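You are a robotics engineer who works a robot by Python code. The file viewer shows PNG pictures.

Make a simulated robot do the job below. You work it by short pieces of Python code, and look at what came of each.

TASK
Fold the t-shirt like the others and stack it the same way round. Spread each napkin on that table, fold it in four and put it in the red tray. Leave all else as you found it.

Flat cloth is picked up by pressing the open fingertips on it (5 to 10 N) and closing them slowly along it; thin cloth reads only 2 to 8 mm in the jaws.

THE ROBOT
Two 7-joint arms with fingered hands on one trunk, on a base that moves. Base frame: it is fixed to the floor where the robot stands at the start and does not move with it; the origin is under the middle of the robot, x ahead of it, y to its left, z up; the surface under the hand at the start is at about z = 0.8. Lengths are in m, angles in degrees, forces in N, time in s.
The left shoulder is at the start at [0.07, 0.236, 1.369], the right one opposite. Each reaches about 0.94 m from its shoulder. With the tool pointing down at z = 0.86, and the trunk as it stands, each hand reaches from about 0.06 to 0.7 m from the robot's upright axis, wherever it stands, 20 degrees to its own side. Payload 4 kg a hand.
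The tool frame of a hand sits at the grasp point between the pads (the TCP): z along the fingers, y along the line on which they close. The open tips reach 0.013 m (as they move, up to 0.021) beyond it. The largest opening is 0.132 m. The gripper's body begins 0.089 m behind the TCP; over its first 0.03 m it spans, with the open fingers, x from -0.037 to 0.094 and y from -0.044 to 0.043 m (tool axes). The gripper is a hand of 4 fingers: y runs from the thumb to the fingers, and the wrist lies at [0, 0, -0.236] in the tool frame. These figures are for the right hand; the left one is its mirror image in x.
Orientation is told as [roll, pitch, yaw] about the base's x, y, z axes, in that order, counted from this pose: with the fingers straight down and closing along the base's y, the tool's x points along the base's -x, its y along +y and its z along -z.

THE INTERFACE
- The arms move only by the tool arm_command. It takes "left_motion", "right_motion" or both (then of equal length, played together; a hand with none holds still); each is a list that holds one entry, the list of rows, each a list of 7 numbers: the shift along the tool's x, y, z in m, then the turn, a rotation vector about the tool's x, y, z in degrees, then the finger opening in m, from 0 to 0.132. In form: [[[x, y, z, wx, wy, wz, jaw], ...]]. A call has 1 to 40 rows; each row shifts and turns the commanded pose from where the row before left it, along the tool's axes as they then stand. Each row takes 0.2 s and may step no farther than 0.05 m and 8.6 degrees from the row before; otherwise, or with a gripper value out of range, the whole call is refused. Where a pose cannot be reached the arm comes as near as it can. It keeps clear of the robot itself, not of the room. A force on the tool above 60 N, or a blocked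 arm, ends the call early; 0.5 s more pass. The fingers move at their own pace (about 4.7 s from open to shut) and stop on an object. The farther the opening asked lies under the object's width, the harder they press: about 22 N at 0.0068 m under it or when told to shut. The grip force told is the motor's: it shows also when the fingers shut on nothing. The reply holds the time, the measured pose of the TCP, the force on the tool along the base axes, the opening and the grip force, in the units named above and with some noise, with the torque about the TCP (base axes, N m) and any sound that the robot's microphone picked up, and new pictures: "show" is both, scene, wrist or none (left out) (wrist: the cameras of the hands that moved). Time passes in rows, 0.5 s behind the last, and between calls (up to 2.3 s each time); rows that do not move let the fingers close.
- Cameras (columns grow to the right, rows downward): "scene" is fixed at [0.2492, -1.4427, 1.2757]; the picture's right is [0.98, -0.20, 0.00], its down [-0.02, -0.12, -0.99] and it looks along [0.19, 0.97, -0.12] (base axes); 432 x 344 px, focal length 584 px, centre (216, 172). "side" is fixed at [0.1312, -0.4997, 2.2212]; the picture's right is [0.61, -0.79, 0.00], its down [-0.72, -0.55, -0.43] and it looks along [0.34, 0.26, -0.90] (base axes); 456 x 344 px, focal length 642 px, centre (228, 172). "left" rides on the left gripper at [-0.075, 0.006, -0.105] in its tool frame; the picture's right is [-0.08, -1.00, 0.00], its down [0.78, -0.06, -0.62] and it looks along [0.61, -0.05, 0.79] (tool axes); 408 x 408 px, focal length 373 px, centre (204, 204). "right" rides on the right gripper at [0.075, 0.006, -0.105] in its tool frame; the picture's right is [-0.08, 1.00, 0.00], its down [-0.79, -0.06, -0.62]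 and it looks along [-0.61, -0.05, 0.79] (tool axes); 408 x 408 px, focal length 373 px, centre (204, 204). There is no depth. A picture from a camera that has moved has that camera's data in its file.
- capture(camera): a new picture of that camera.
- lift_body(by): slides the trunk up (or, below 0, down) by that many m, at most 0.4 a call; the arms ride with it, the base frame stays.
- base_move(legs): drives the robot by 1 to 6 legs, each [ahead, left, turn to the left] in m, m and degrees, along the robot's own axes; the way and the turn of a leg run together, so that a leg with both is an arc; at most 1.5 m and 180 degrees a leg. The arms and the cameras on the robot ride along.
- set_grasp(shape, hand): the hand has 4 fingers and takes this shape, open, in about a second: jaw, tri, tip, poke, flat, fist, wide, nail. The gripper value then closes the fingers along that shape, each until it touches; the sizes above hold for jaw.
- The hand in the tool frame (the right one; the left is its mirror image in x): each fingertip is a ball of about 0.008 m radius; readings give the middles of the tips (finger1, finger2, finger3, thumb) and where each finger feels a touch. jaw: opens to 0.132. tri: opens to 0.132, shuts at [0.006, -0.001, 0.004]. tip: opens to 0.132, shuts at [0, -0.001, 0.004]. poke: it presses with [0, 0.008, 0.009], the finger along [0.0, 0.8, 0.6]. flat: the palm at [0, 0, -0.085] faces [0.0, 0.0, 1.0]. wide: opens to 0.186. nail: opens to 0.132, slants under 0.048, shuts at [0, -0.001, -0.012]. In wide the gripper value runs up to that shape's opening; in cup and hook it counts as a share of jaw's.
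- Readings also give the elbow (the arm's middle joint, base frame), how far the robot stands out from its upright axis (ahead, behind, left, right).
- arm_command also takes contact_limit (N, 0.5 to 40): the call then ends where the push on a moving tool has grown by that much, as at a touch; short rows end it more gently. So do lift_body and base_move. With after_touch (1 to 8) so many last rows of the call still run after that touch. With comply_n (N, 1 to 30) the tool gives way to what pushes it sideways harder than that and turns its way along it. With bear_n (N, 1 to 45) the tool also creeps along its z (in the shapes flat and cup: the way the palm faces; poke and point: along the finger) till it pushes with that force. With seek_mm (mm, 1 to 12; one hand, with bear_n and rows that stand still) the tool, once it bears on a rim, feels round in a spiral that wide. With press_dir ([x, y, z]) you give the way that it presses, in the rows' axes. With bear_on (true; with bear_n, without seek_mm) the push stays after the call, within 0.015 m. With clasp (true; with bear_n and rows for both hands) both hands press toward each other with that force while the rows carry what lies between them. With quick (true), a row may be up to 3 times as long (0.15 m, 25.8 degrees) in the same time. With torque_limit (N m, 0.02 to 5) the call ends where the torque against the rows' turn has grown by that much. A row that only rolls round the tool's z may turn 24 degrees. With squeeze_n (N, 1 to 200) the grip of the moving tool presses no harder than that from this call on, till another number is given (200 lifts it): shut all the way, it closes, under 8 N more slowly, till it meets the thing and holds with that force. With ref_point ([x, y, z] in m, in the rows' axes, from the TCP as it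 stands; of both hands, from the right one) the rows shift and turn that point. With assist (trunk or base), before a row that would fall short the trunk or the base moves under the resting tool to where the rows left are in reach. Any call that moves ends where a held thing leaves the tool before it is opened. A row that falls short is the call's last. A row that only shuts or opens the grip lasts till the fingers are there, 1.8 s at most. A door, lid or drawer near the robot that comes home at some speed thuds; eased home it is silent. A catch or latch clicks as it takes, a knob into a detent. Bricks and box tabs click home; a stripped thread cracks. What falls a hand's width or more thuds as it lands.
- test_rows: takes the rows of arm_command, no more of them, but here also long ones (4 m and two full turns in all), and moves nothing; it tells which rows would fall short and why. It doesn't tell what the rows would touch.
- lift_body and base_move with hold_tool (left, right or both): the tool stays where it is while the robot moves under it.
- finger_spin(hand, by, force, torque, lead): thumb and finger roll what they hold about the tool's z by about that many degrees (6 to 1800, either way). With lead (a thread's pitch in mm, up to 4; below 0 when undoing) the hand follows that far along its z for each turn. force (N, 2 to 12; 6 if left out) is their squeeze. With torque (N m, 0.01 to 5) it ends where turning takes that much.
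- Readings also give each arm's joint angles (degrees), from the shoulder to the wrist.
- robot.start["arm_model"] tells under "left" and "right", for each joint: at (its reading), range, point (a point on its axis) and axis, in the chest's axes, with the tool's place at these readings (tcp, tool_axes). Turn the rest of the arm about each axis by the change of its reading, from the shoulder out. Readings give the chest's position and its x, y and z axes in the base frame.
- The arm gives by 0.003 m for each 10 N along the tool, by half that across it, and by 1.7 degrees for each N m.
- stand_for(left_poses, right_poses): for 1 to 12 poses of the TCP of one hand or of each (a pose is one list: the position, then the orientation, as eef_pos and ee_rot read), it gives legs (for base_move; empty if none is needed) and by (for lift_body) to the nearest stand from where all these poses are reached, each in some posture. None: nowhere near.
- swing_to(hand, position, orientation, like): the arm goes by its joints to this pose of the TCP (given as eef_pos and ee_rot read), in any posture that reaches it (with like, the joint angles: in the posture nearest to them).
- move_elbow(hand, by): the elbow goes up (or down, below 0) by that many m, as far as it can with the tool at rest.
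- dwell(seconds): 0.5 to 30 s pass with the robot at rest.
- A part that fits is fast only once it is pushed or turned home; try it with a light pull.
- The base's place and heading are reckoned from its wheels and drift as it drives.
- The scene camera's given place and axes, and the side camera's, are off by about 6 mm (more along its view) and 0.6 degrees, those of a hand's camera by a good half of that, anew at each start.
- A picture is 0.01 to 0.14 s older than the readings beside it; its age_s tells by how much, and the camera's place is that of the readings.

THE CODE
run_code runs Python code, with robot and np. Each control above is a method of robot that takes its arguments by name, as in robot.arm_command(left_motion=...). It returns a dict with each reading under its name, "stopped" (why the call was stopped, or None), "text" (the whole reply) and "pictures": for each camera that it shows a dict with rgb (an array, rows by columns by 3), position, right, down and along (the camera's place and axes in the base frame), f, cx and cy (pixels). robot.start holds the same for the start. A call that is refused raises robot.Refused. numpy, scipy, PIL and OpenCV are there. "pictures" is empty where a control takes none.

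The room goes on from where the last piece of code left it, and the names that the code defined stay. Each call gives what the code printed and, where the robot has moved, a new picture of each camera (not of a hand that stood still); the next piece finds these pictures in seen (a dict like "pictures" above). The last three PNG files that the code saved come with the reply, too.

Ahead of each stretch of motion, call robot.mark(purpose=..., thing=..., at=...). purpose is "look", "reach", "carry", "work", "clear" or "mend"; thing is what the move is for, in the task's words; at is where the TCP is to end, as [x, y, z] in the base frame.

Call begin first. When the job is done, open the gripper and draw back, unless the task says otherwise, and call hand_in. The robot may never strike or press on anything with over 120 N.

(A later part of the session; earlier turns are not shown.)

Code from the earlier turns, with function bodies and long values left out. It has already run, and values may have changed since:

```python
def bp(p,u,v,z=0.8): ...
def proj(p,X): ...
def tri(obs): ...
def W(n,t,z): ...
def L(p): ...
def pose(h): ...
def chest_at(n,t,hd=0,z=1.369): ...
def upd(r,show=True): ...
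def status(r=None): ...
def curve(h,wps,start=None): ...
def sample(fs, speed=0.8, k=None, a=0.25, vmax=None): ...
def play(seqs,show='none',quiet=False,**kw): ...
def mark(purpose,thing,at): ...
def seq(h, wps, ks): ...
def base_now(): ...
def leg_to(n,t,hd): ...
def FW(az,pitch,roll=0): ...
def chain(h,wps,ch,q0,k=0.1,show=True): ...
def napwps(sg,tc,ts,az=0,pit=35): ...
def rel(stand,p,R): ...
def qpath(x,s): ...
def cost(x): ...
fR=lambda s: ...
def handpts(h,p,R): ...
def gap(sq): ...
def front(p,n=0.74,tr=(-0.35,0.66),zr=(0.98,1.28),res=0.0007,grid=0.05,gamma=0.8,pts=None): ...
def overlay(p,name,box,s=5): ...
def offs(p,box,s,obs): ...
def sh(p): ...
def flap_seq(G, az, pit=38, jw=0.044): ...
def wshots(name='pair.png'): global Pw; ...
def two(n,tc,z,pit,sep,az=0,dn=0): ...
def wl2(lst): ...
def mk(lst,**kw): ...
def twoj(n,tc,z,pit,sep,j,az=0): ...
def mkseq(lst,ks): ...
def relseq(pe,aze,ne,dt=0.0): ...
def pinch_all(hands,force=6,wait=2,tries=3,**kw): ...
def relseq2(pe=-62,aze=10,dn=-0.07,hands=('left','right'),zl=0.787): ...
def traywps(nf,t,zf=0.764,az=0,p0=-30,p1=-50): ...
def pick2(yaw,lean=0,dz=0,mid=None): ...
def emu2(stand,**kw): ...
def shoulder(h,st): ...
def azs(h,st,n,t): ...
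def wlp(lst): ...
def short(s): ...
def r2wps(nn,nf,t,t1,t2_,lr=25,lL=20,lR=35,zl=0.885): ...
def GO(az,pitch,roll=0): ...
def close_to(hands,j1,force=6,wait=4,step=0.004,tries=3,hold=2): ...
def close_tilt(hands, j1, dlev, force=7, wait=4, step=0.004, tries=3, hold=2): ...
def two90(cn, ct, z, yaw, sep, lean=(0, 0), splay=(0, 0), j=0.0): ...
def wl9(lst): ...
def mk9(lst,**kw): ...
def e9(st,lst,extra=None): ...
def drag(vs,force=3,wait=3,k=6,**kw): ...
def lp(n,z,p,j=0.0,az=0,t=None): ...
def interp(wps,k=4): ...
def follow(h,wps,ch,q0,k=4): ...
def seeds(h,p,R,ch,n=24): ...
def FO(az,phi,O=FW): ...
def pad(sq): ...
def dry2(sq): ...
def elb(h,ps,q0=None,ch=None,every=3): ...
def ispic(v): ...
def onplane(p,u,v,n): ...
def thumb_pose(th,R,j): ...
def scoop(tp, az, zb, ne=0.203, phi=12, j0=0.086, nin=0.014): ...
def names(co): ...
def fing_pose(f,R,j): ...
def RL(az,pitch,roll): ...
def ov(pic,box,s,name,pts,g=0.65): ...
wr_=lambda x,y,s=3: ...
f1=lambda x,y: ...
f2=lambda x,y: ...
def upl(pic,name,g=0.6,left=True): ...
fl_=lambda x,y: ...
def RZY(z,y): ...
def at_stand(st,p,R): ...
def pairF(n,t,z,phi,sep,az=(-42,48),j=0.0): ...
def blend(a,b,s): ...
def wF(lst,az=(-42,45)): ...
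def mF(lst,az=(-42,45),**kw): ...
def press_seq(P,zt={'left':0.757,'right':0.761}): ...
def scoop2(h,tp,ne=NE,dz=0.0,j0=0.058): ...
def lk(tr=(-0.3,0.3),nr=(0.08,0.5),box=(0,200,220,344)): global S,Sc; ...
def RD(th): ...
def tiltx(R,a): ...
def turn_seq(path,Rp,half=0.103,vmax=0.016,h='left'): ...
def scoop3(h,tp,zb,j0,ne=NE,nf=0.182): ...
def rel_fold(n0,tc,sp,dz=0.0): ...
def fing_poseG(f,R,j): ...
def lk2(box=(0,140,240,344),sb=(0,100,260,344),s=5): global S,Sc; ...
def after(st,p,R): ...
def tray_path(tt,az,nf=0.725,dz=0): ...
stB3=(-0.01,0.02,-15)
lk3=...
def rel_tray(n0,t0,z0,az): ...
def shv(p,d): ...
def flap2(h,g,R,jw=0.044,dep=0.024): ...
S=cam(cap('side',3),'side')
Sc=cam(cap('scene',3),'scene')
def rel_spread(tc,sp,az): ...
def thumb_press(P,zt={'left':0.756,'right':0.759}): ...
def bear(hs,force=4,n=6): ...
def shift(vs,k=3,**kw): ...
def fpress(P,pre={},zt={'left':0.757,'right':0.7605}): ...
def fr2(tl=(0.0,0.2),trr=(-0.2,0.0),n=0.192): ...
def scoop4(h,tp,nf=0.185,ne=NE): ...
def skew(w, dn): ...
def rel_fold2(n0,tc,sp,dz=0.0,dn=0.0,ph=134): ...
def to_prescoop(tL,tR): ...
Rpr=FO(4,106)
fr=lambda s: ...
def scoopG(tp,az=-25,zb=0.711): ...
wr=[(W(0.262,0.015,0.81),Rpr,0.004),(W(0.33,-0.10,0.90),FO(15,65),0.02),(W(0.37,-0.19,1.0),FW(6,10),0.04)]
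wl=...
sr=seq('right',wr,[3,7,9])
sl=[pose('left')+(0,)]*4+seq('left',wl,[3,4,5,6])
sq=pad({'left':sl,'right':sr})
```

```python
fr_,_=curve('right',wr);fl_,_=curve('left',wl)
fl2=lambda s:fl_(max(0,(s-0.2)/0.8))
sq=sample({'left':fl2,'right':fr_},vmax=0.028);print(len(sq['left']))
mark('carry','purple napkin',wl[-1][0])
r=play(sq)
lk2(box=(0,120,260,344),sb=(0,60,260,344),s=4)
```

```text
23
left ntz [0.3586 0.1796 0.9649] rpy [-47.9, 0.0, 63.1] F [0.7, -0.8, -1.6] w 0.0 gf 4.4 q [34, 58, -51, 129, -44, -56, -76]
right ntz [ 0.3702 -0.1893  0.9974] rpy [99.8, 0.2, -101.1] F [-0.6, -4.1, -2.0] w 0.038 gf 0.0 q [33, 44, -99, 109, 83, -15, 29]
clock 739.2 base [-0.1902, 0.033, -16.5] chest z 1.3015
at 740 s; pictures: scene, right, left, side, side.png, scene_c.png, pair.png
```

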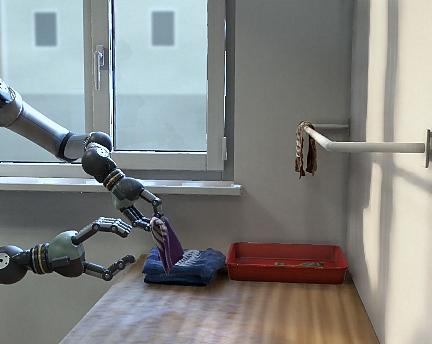

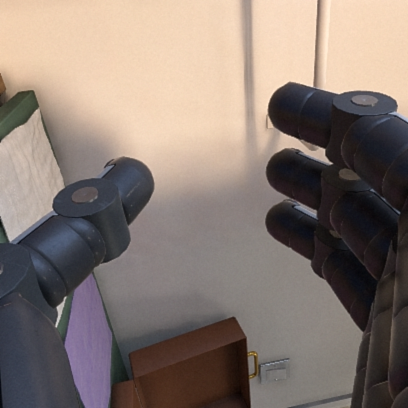

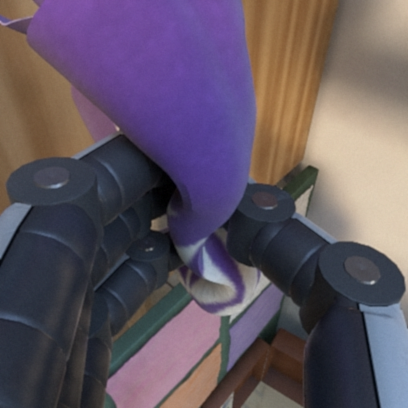

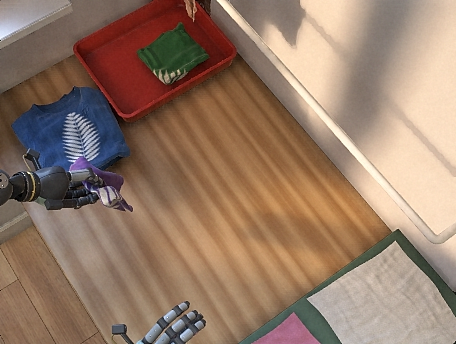

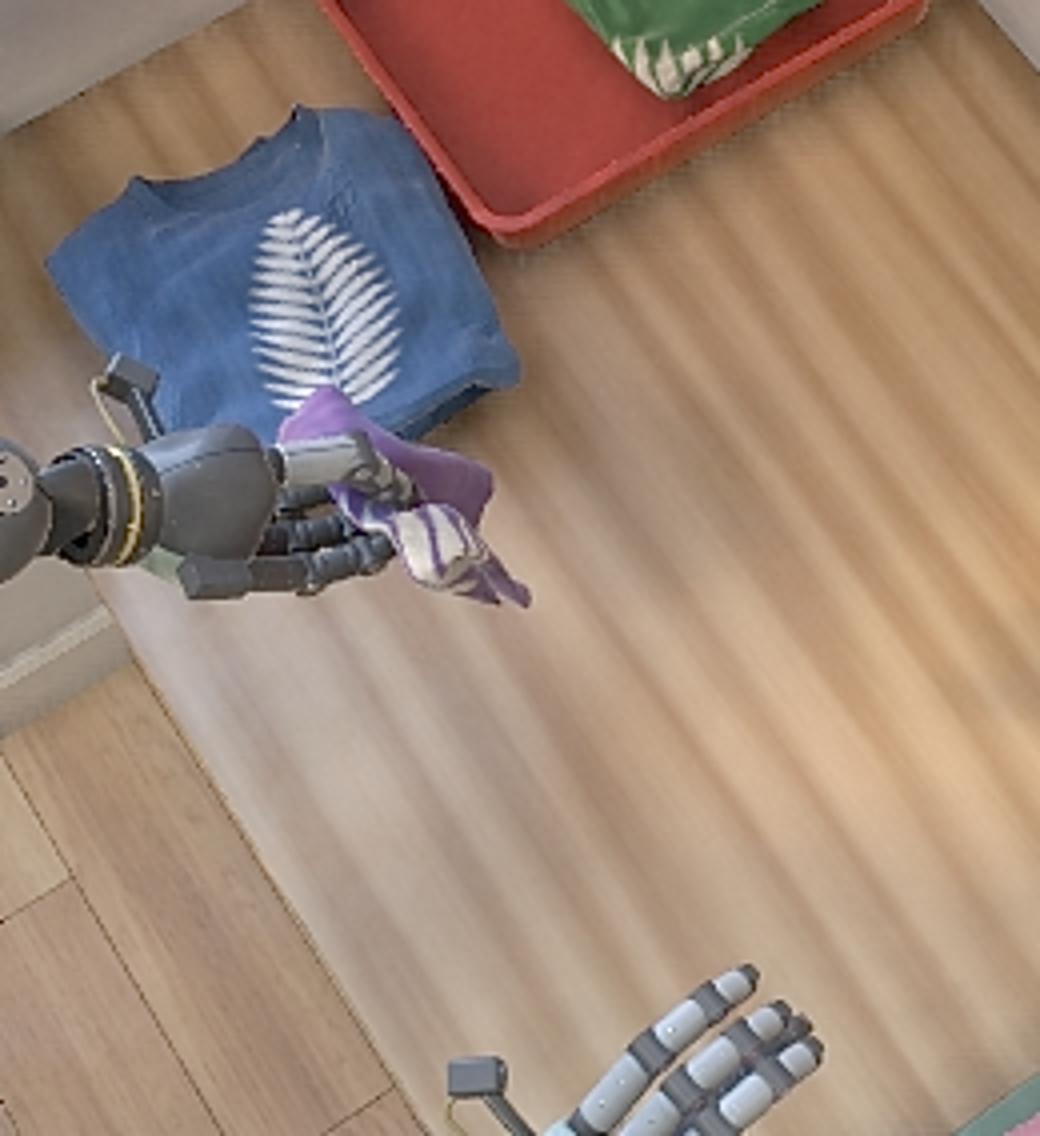

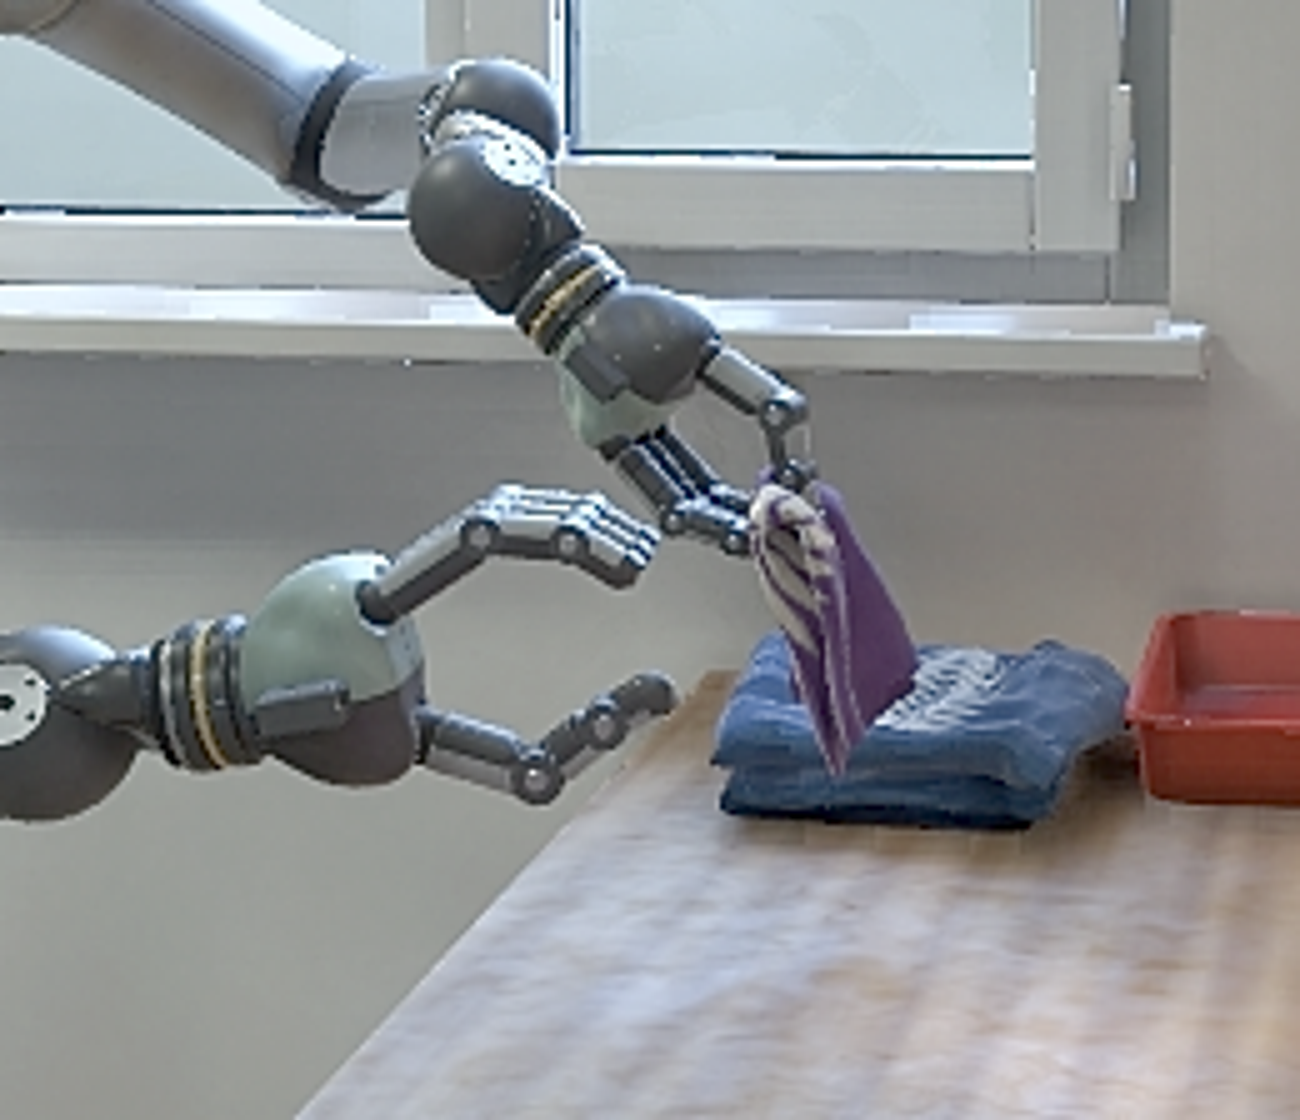

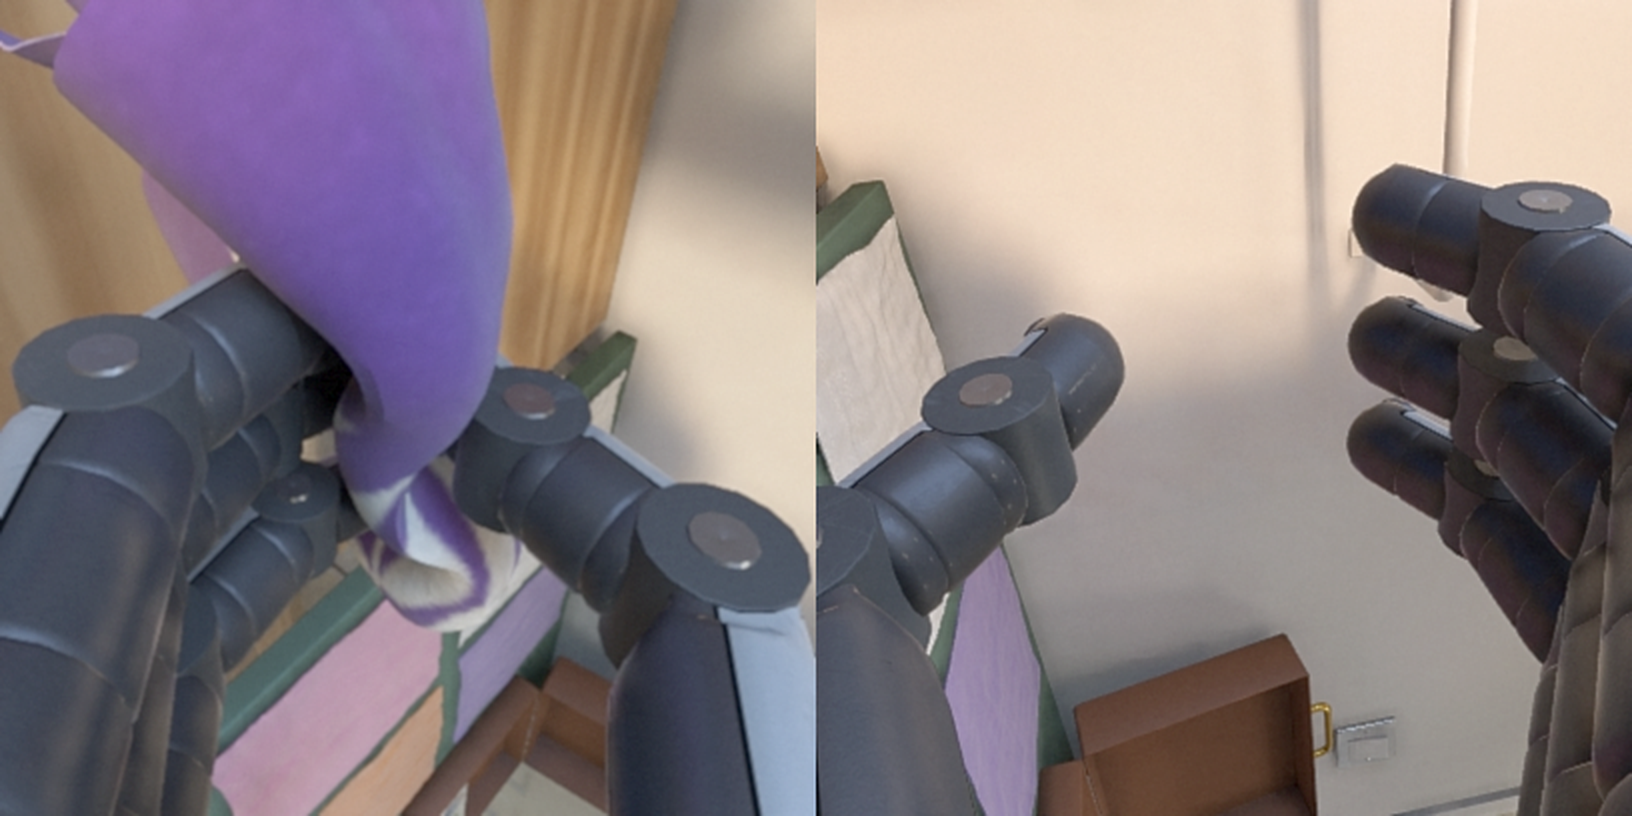

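```python
for h in ('left','right'):
    p,R=after(stB3,*pose(h));print(h,L(p).round(3))
print(leg_to(*stB3),base_now())
def tray_w(dn,dz,tt=0.479,az=-14):
    return [(W(0.66,0.26,0.972+dz*0.3),GO(-20,-42),0),(W(0.735+dn*0.5,tt-0.034,0.962+dz*0.3),GO(az,-42),0),(W(0.812+dn,tt-0.004,0.925+dz*0.7),GO(az,-42),0),(W(0.818+dn,tt,0.895+dz),GO(az,-42),0),(W(0.785+dn,tt,0.872+dz),GO(az,-42),0),(W(0.75+dn,tt,0.858+dz),GO(az,-42),0),(W(0.722+dn,tt,0.832+dz),GO(az,-43),0),(W(0.706+dn,tt,0.799+dz),GO(az,-46),0)]
w=tray_w(-0.03,0.012)
p,R=after(stB3,*pose('left'))
f,_=curve('left',w,start=(p,R,0));ps=[f(s) for s in np.linspace(0,1,25)[1:]]
print(emu2(stB3,left=ps))
elb('left',ps,ch=chest_at(*stB3))
```

```text
left [0.575 0.068 0.965]
right [ 0.486 -0.29   0.997]
[0.17502221557212724, 0.06716656732969675, -15.7] (np.float64(-0.19145231012712333), np.float64(-0.024719485168340338), np.float64(0.6999999999999993))
every row is in reach
0 [ 27  61 -57 121 -17 -50 -98] 0.0 elb [0.29 0.49 1.2 ]
3 [ 26  70 -54 118 -18 -40 -94] 0.0 elb [0.28 0.52 1.25]
6 [ 25  77 -53 112 -17 -29 -93] 0.0 elb [0.26 0.54 1.28]
9 [ 23  82 -53 104 -13 -18 -92] 0.0 elb [0.25 0.55 1.31]
12 [ 22  85 -53  93 -11  -8 -92] 0.0 elb [0.24 0.55 1.32]
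15 [ 29  76 -51  75 -18   0 -99] 0.0 elb [0.27 0.53 1.28]
18 [  34   64  -54   54  -19    8 -108] 0.0 elb [0.3  0.49 1.23]
21 [  18   71  -54   69   -5    4 -101] 0.0 elb [0.26 0.53 1.25]
23 [  17   68  -56   66   -5    4 -102] 0.0 elb [0.26 0.52 1.23]
at 740 s; pictures: scene, side
```

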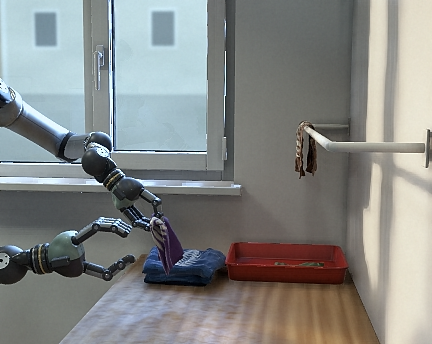

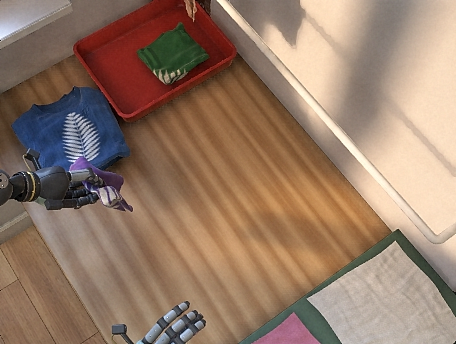

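```python
mark('carry','purple napkin',after(stB3,*pose('left'))[0])
r=robot.base_move(legs=[leg_to(*stB3)]);upd(r,True);print(base_now(),r['stopped'])
mark('carry','purple napkin',w[1][0])
w1=[w[0],(W(0.72,0.445,0.966),GO(-14,-42),0)]
f,_=curve('left',w1);sq=sample({'left':f},vmax=0.035)
if dry2(sq): r=play(sq)
lk3()
```

```text
left ntz [0.5768 0.061  0.965 ] rpy [-48.1, -0.1, 46.8] F [0.8, -1.0, -1.8] w 0.0 gf 5.3 q [34, 58, -51, 129, -43, -56, -77]
right ntz [ 0.4841 -0.2969  0.9971] rpy [99.8, 0.2, -117.3] F [-1.5, -3.6, -1.5] w 0.038 gf 0.1 q [33, 44, -99, 109, 83, -15, 29]
clock 741.8 base [-0.0022, 0.0245, -33.1] chest z 1.3016
(np.float64(-0.009346459622748299), np.float64(0.022753762161900518), np.float64(-15.900000000000002)) None
15 every row is in reach
left 
left ntz [0.7203 0.4452 0.9655] rpy [-48.2, 0.0, 58.6] F [0.2, -1.4, -1.8] w 0.0 gf 5.0 q [22, 91, -47, 94, -17, -4, -88]
right ntz [ 0.4841 -0.2964  0.9971] rpy [99.8, 0.2, -117.3] F [-1.6, -3.6, -1.8] w 0.038 gf 0.1 q [33, 44, -99, 109, 83, -15, 29]
clock 745.2 base [-0.0022, 0.0246, -33.1] chest z 1.3015
at 746 s; pictures: scene, right, left, side, side.png, scene_c.png, pair.png
```

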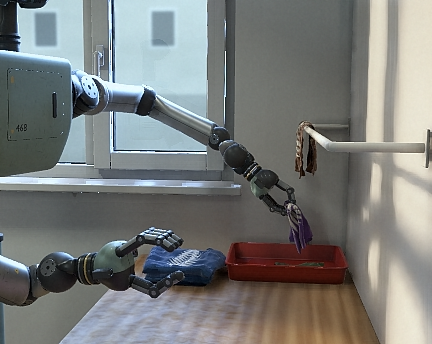

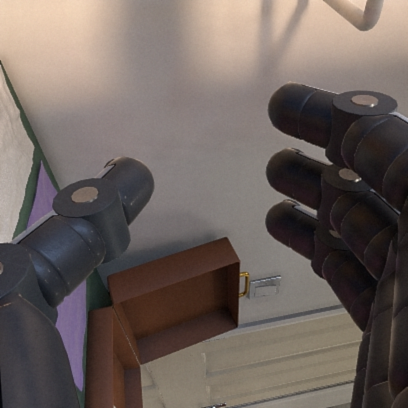

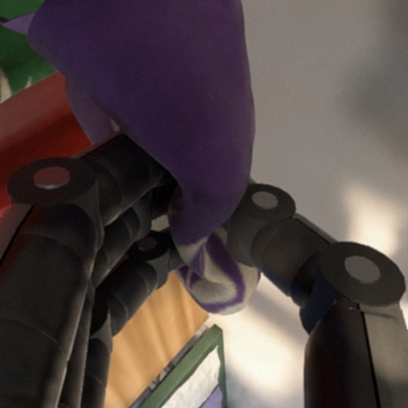

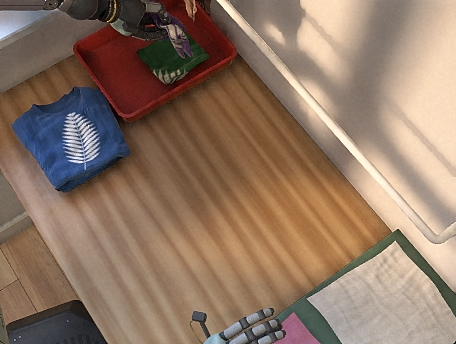

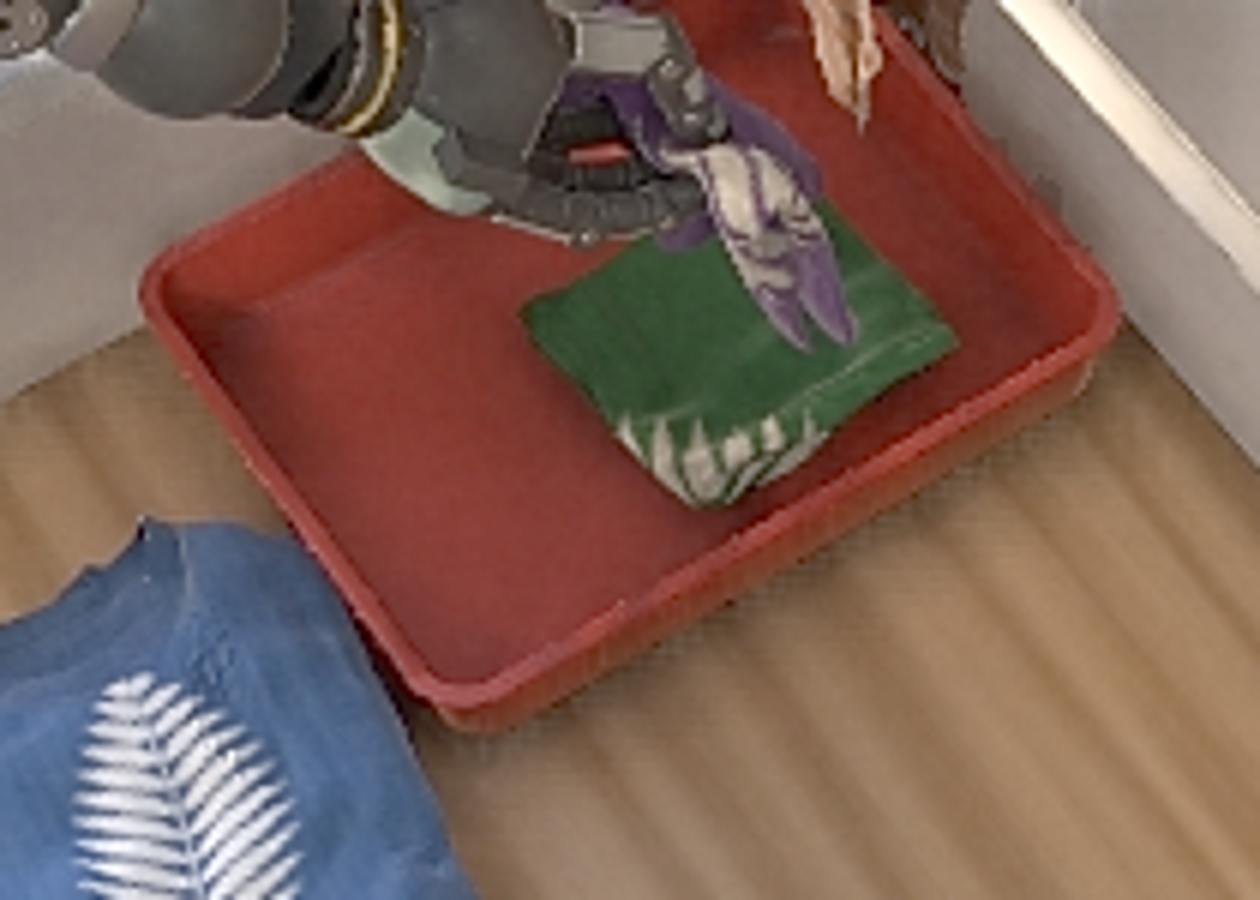

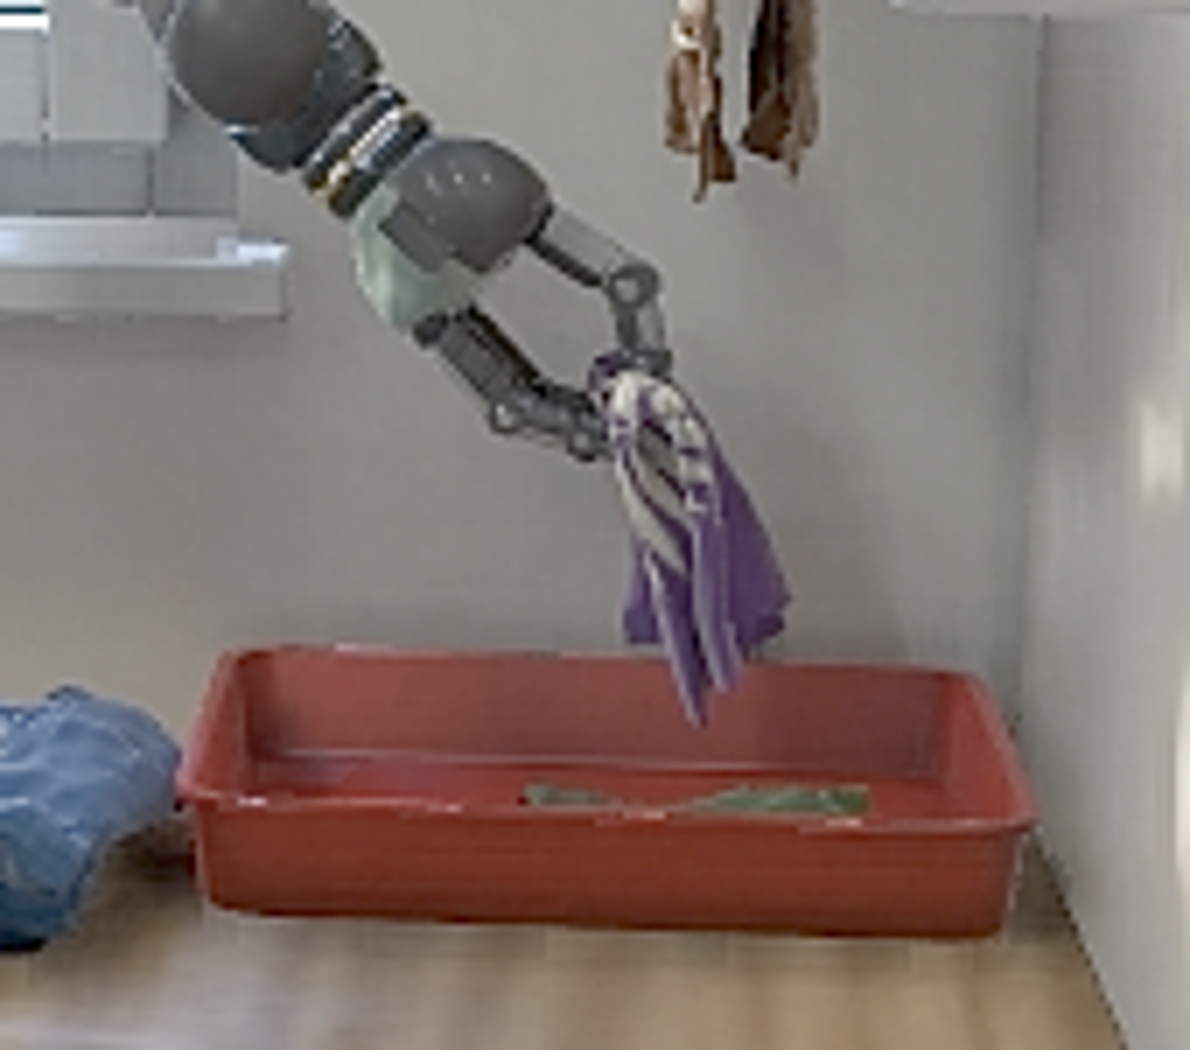

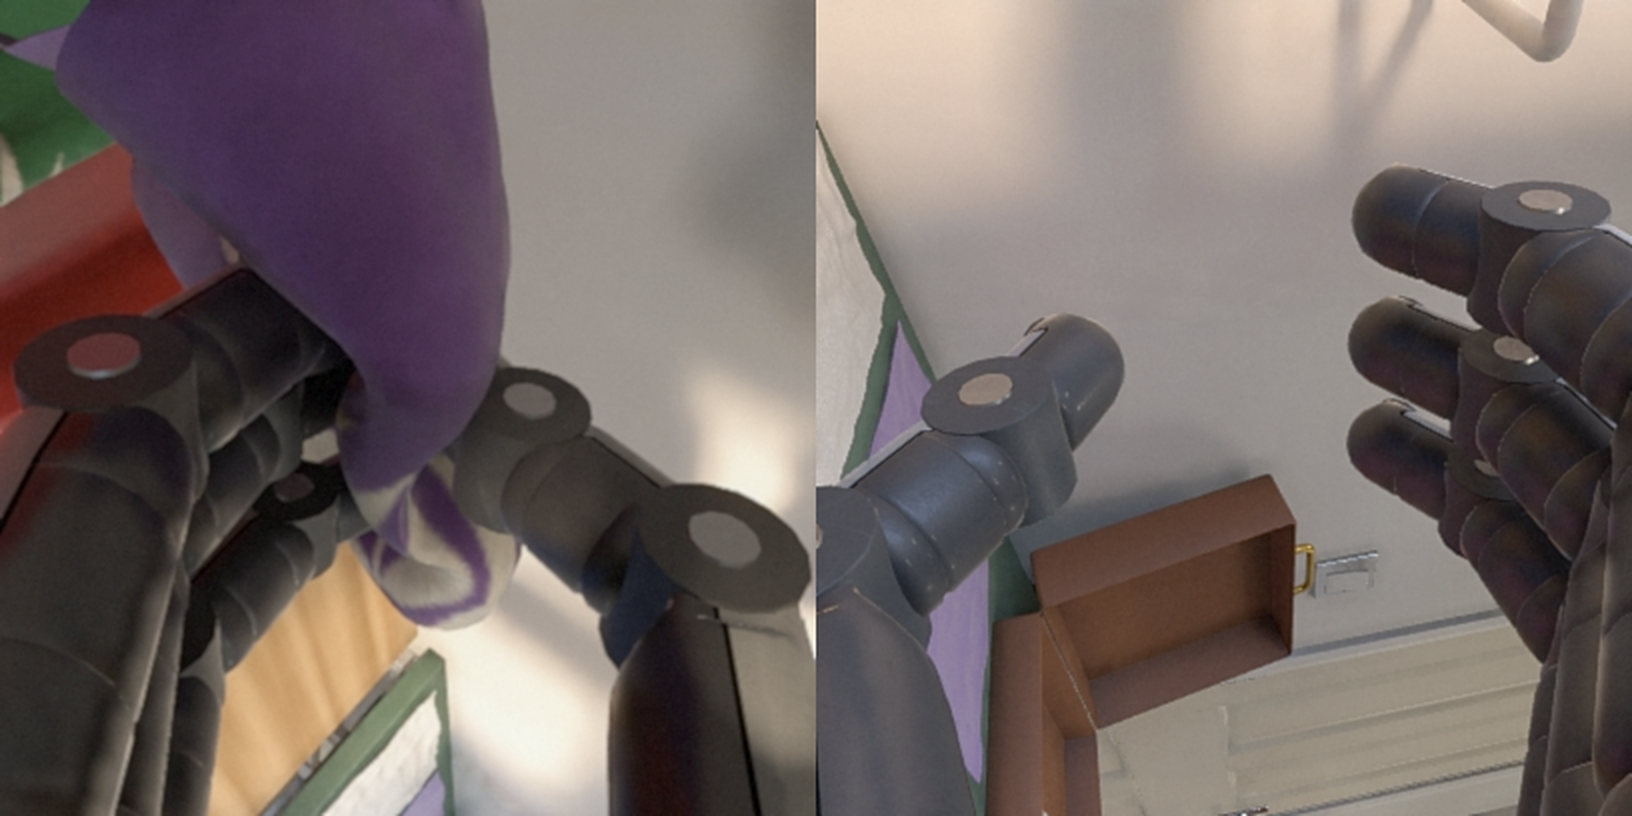

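```python
Ss=sh(S)
for nm,a,b in [('R in',(184.7,58.3),(300,253.6)),('R out',(191.7,57.5),(303.6,248.6)),('L near',(160.8,40.8),(289.7,241.4)),('L far',(187,31.7),(312.9,235.7))]:
    try:
        x=tri([(Ss,a),(Sc,b)]);print(nm,x if not isinstance(x,tuple) else (L(x[0]).round(3),x[1]))
    except Exception as e: print(e)
print(proj(Ss,pose('left')[0]),proj(Sc,pose('left')[0]))
```

```text
not enough values to unpack (expected 3, got 2)
not enough values to unpack (expected 3, got 2)
not enough values to unpack (expected 3, got 2)
not enough values to unpack (expected 3, got 2)
[164.9338  22.0608] [290.7171 208.6994]
at 746 s; pictures: none, as the robot has not moved
```

```python
for nm,a,b in [('R in',(184.7,58.3),(300,253.6)),('R out',(191.7,57.5),(303.6,248.6)),('L near',(160.8,40.8),(289.7,241.4)),('L far',(187,31.7),(312.9,235.7))]:
    x=tri([(Ss,*a),(Sc,*b)]);print(nm,L(x[0]).round(3),x[1])
for a in [(137,52),(168,84),(209.5,57),(187,33)]: print(L(bp(Ss,*a,0.772)).round(3))
```

```text
R in [0.747 0.41  0.837] [array([ 0.7, -0.6]), array([-0.7,  0.2])]
R out [0.756 0.389 0.857] [array([ 0.7, -0.7]), array([-0.8,  0.3])]
L near [0.719 0.479 0.857] [array([ 0.4, -0.3]), array([-0.4,  0.1])]
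L far [0.784 0.447 0.883] [array([ 1.3, -1.2]), array([-1.4,  0.5])]
[0.672 0.542 0.772]
[0.685 0.407 0.772]
[0.825 0.414 0.772]
[0.82  0.516 0.772]
at 746 s; pictures: none, as the robot has not moved
```

```python
az=-15;tt=0.482
w2=[(W(0.775,0.472,0.945),GO(az,-42),0),(W(0.797,tt,0.912),GO(az,-42),0),(W(0.775,tt,0.887),GO(az,-42),0),(W(0.742,tt,0.870),GO(az,-42),0)]
f,_=curve('left',w2);sq=sample({'left':f},vmax=0.016)
mark('carry','purple napkin',W(0.675,tt,0.81))
if dry2(sq): r=play(sq)
lk3()
```

```text
15 every row is in reach
left 
left ntz [0.7415 0.4818 0.8709] rpy [-47.8, -0.1, 57.9] F [0.5, -1.0, -1.4] w 0.0 gf 4.8 q [20, 77, -45, 74, -15, 4, -100]
right ntz [ 0.4841 -0.2963  0.997 ] rpy [99.8, 0.2, -117.3] F [-1.8, -3.5, -1.9] w 0.038 gf 0.1 q [33, 44, -99, 109, 83, -15, 29]
clock 750.1 base [-0.0022, 0.0246, -33.1] chest z 1.3015
at 750 s; pictures: scene, left, side, side.png, scene_c.png, pair.png
```

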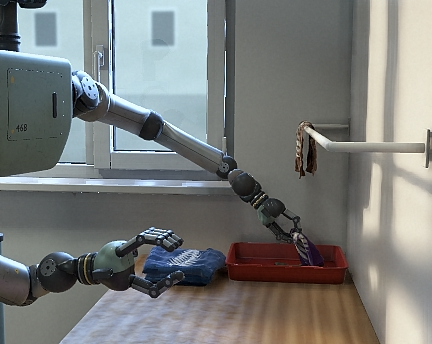

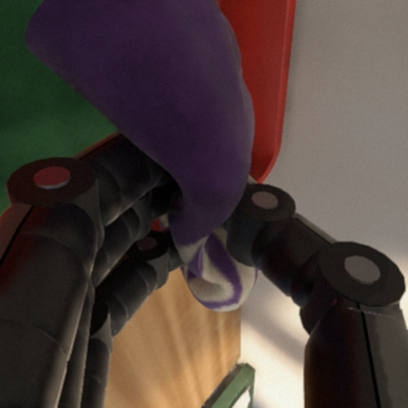

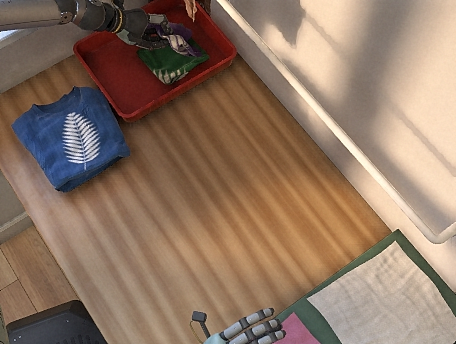

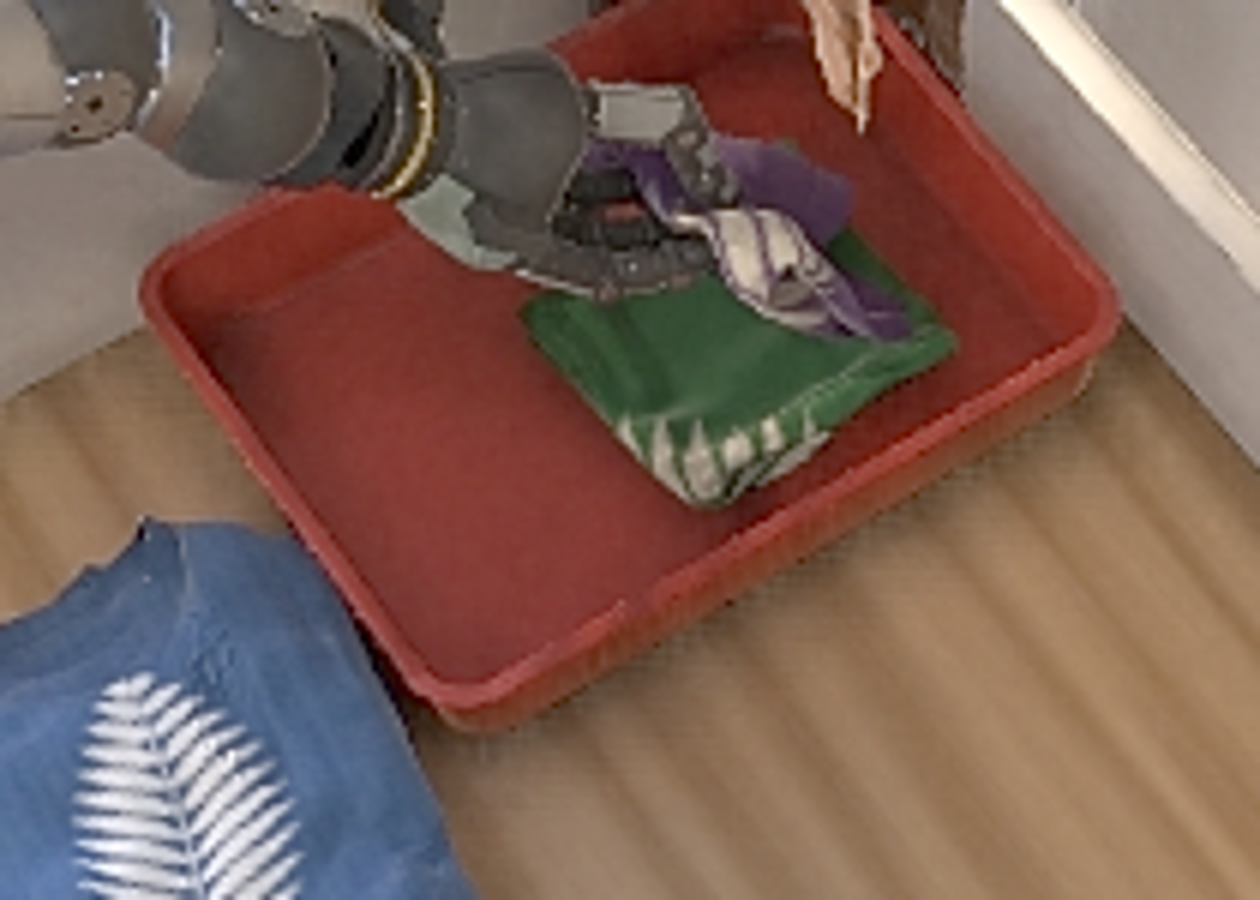

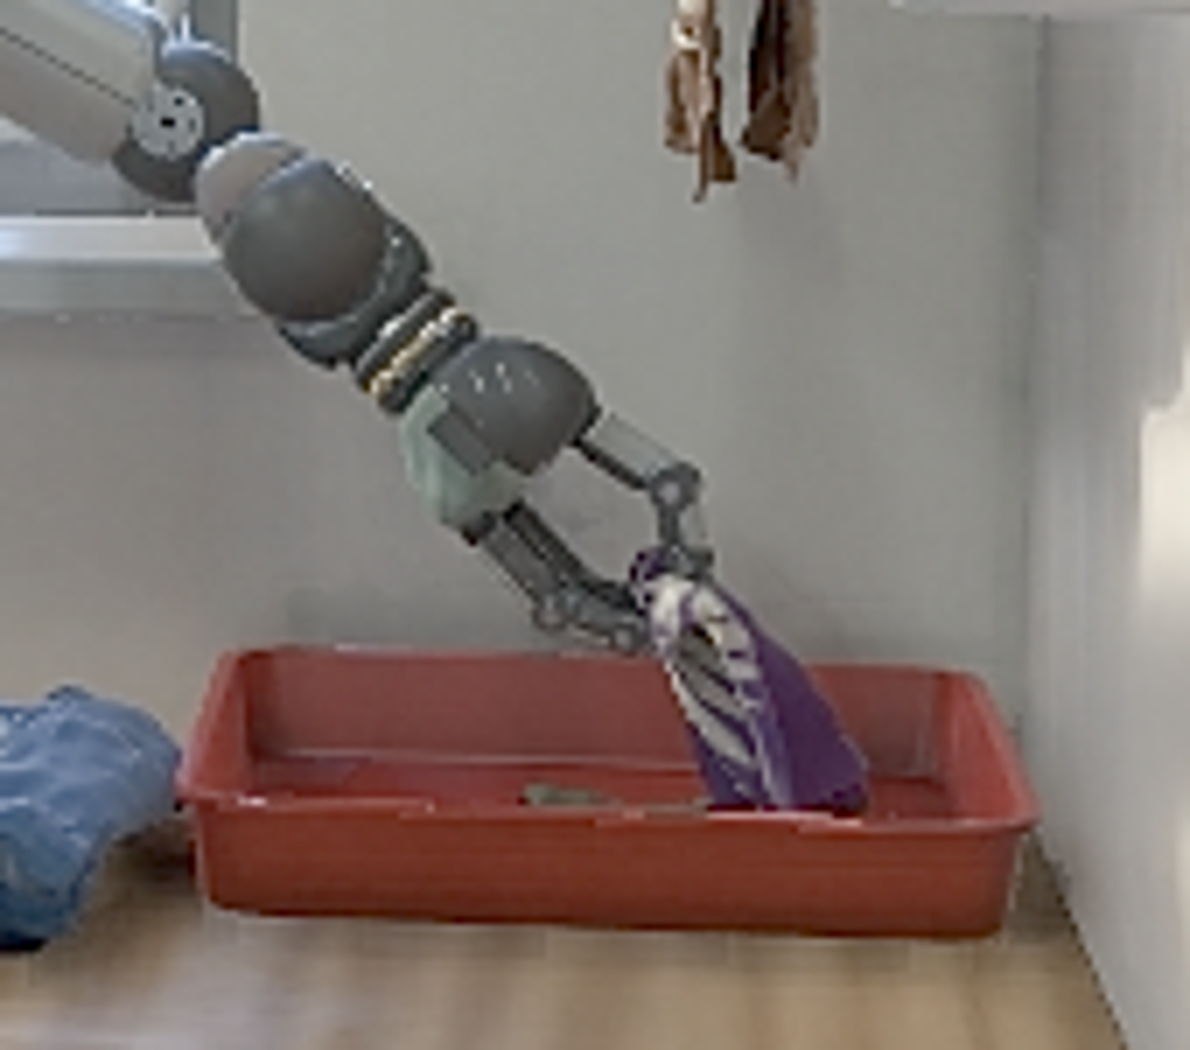

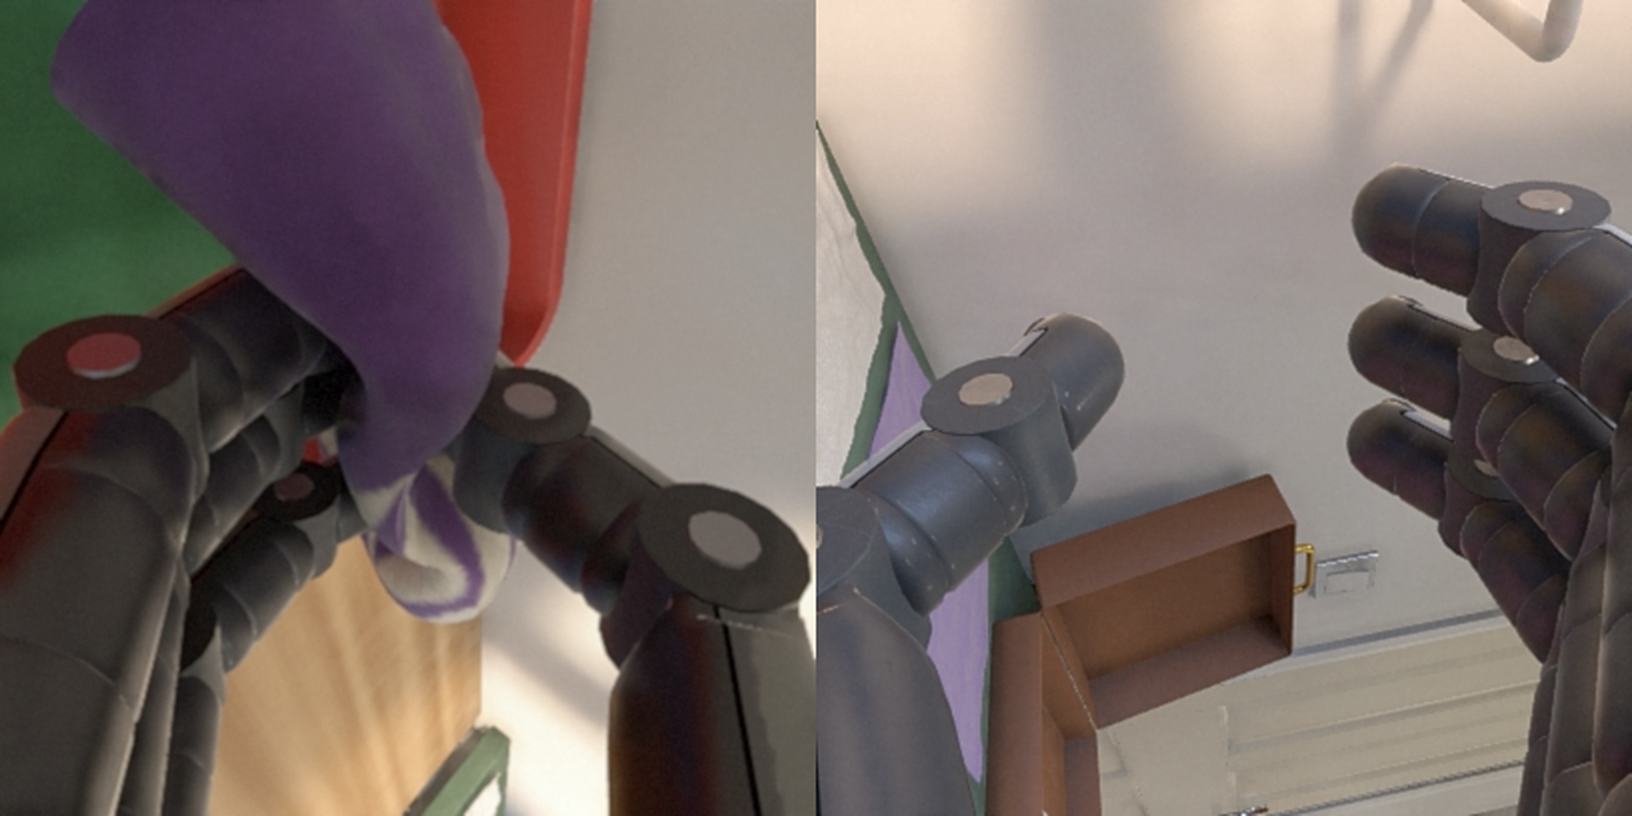

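```python
w3=[(W(0.716,tt,0.857),GO(az,-42),0),(W(0.691,tt,0.835),GO(az,-43),0),(W(0.676,tt,0.810),GO(az,-46),0)]
f,_=curve('left',w3);sq=sample({'left':f},vmax=0.015)
mark('carry','purple napkin',w3[-1][0])
if dry2(sq): r=play(sq)
lk3()
```

```text
8 every row is in reach
left 
left ntz [0.6761 0.4822 0.8097] rpy [-44.2, 0.2, 57.9] F [0.1, -0.9, -1.4] w 0.0 gf 5.1 q [10, 79, -49, 78, -6, 2, -97]
right ntz [ 0.4841 -0.2964  0.997 ] rpy [99.8, 0.2, -117.3] F [-1.7, -3.6, -1.9] w 0.038 gf 0.2 q [33, 44, -99, 109, 83, -15, 29]
clock 752.4 base [-0.0022, 0.0246, -33.1] chest z 1.3015
at 752 s; pictures: scene, left, side, side.png, scene_c.png, pair.png
```

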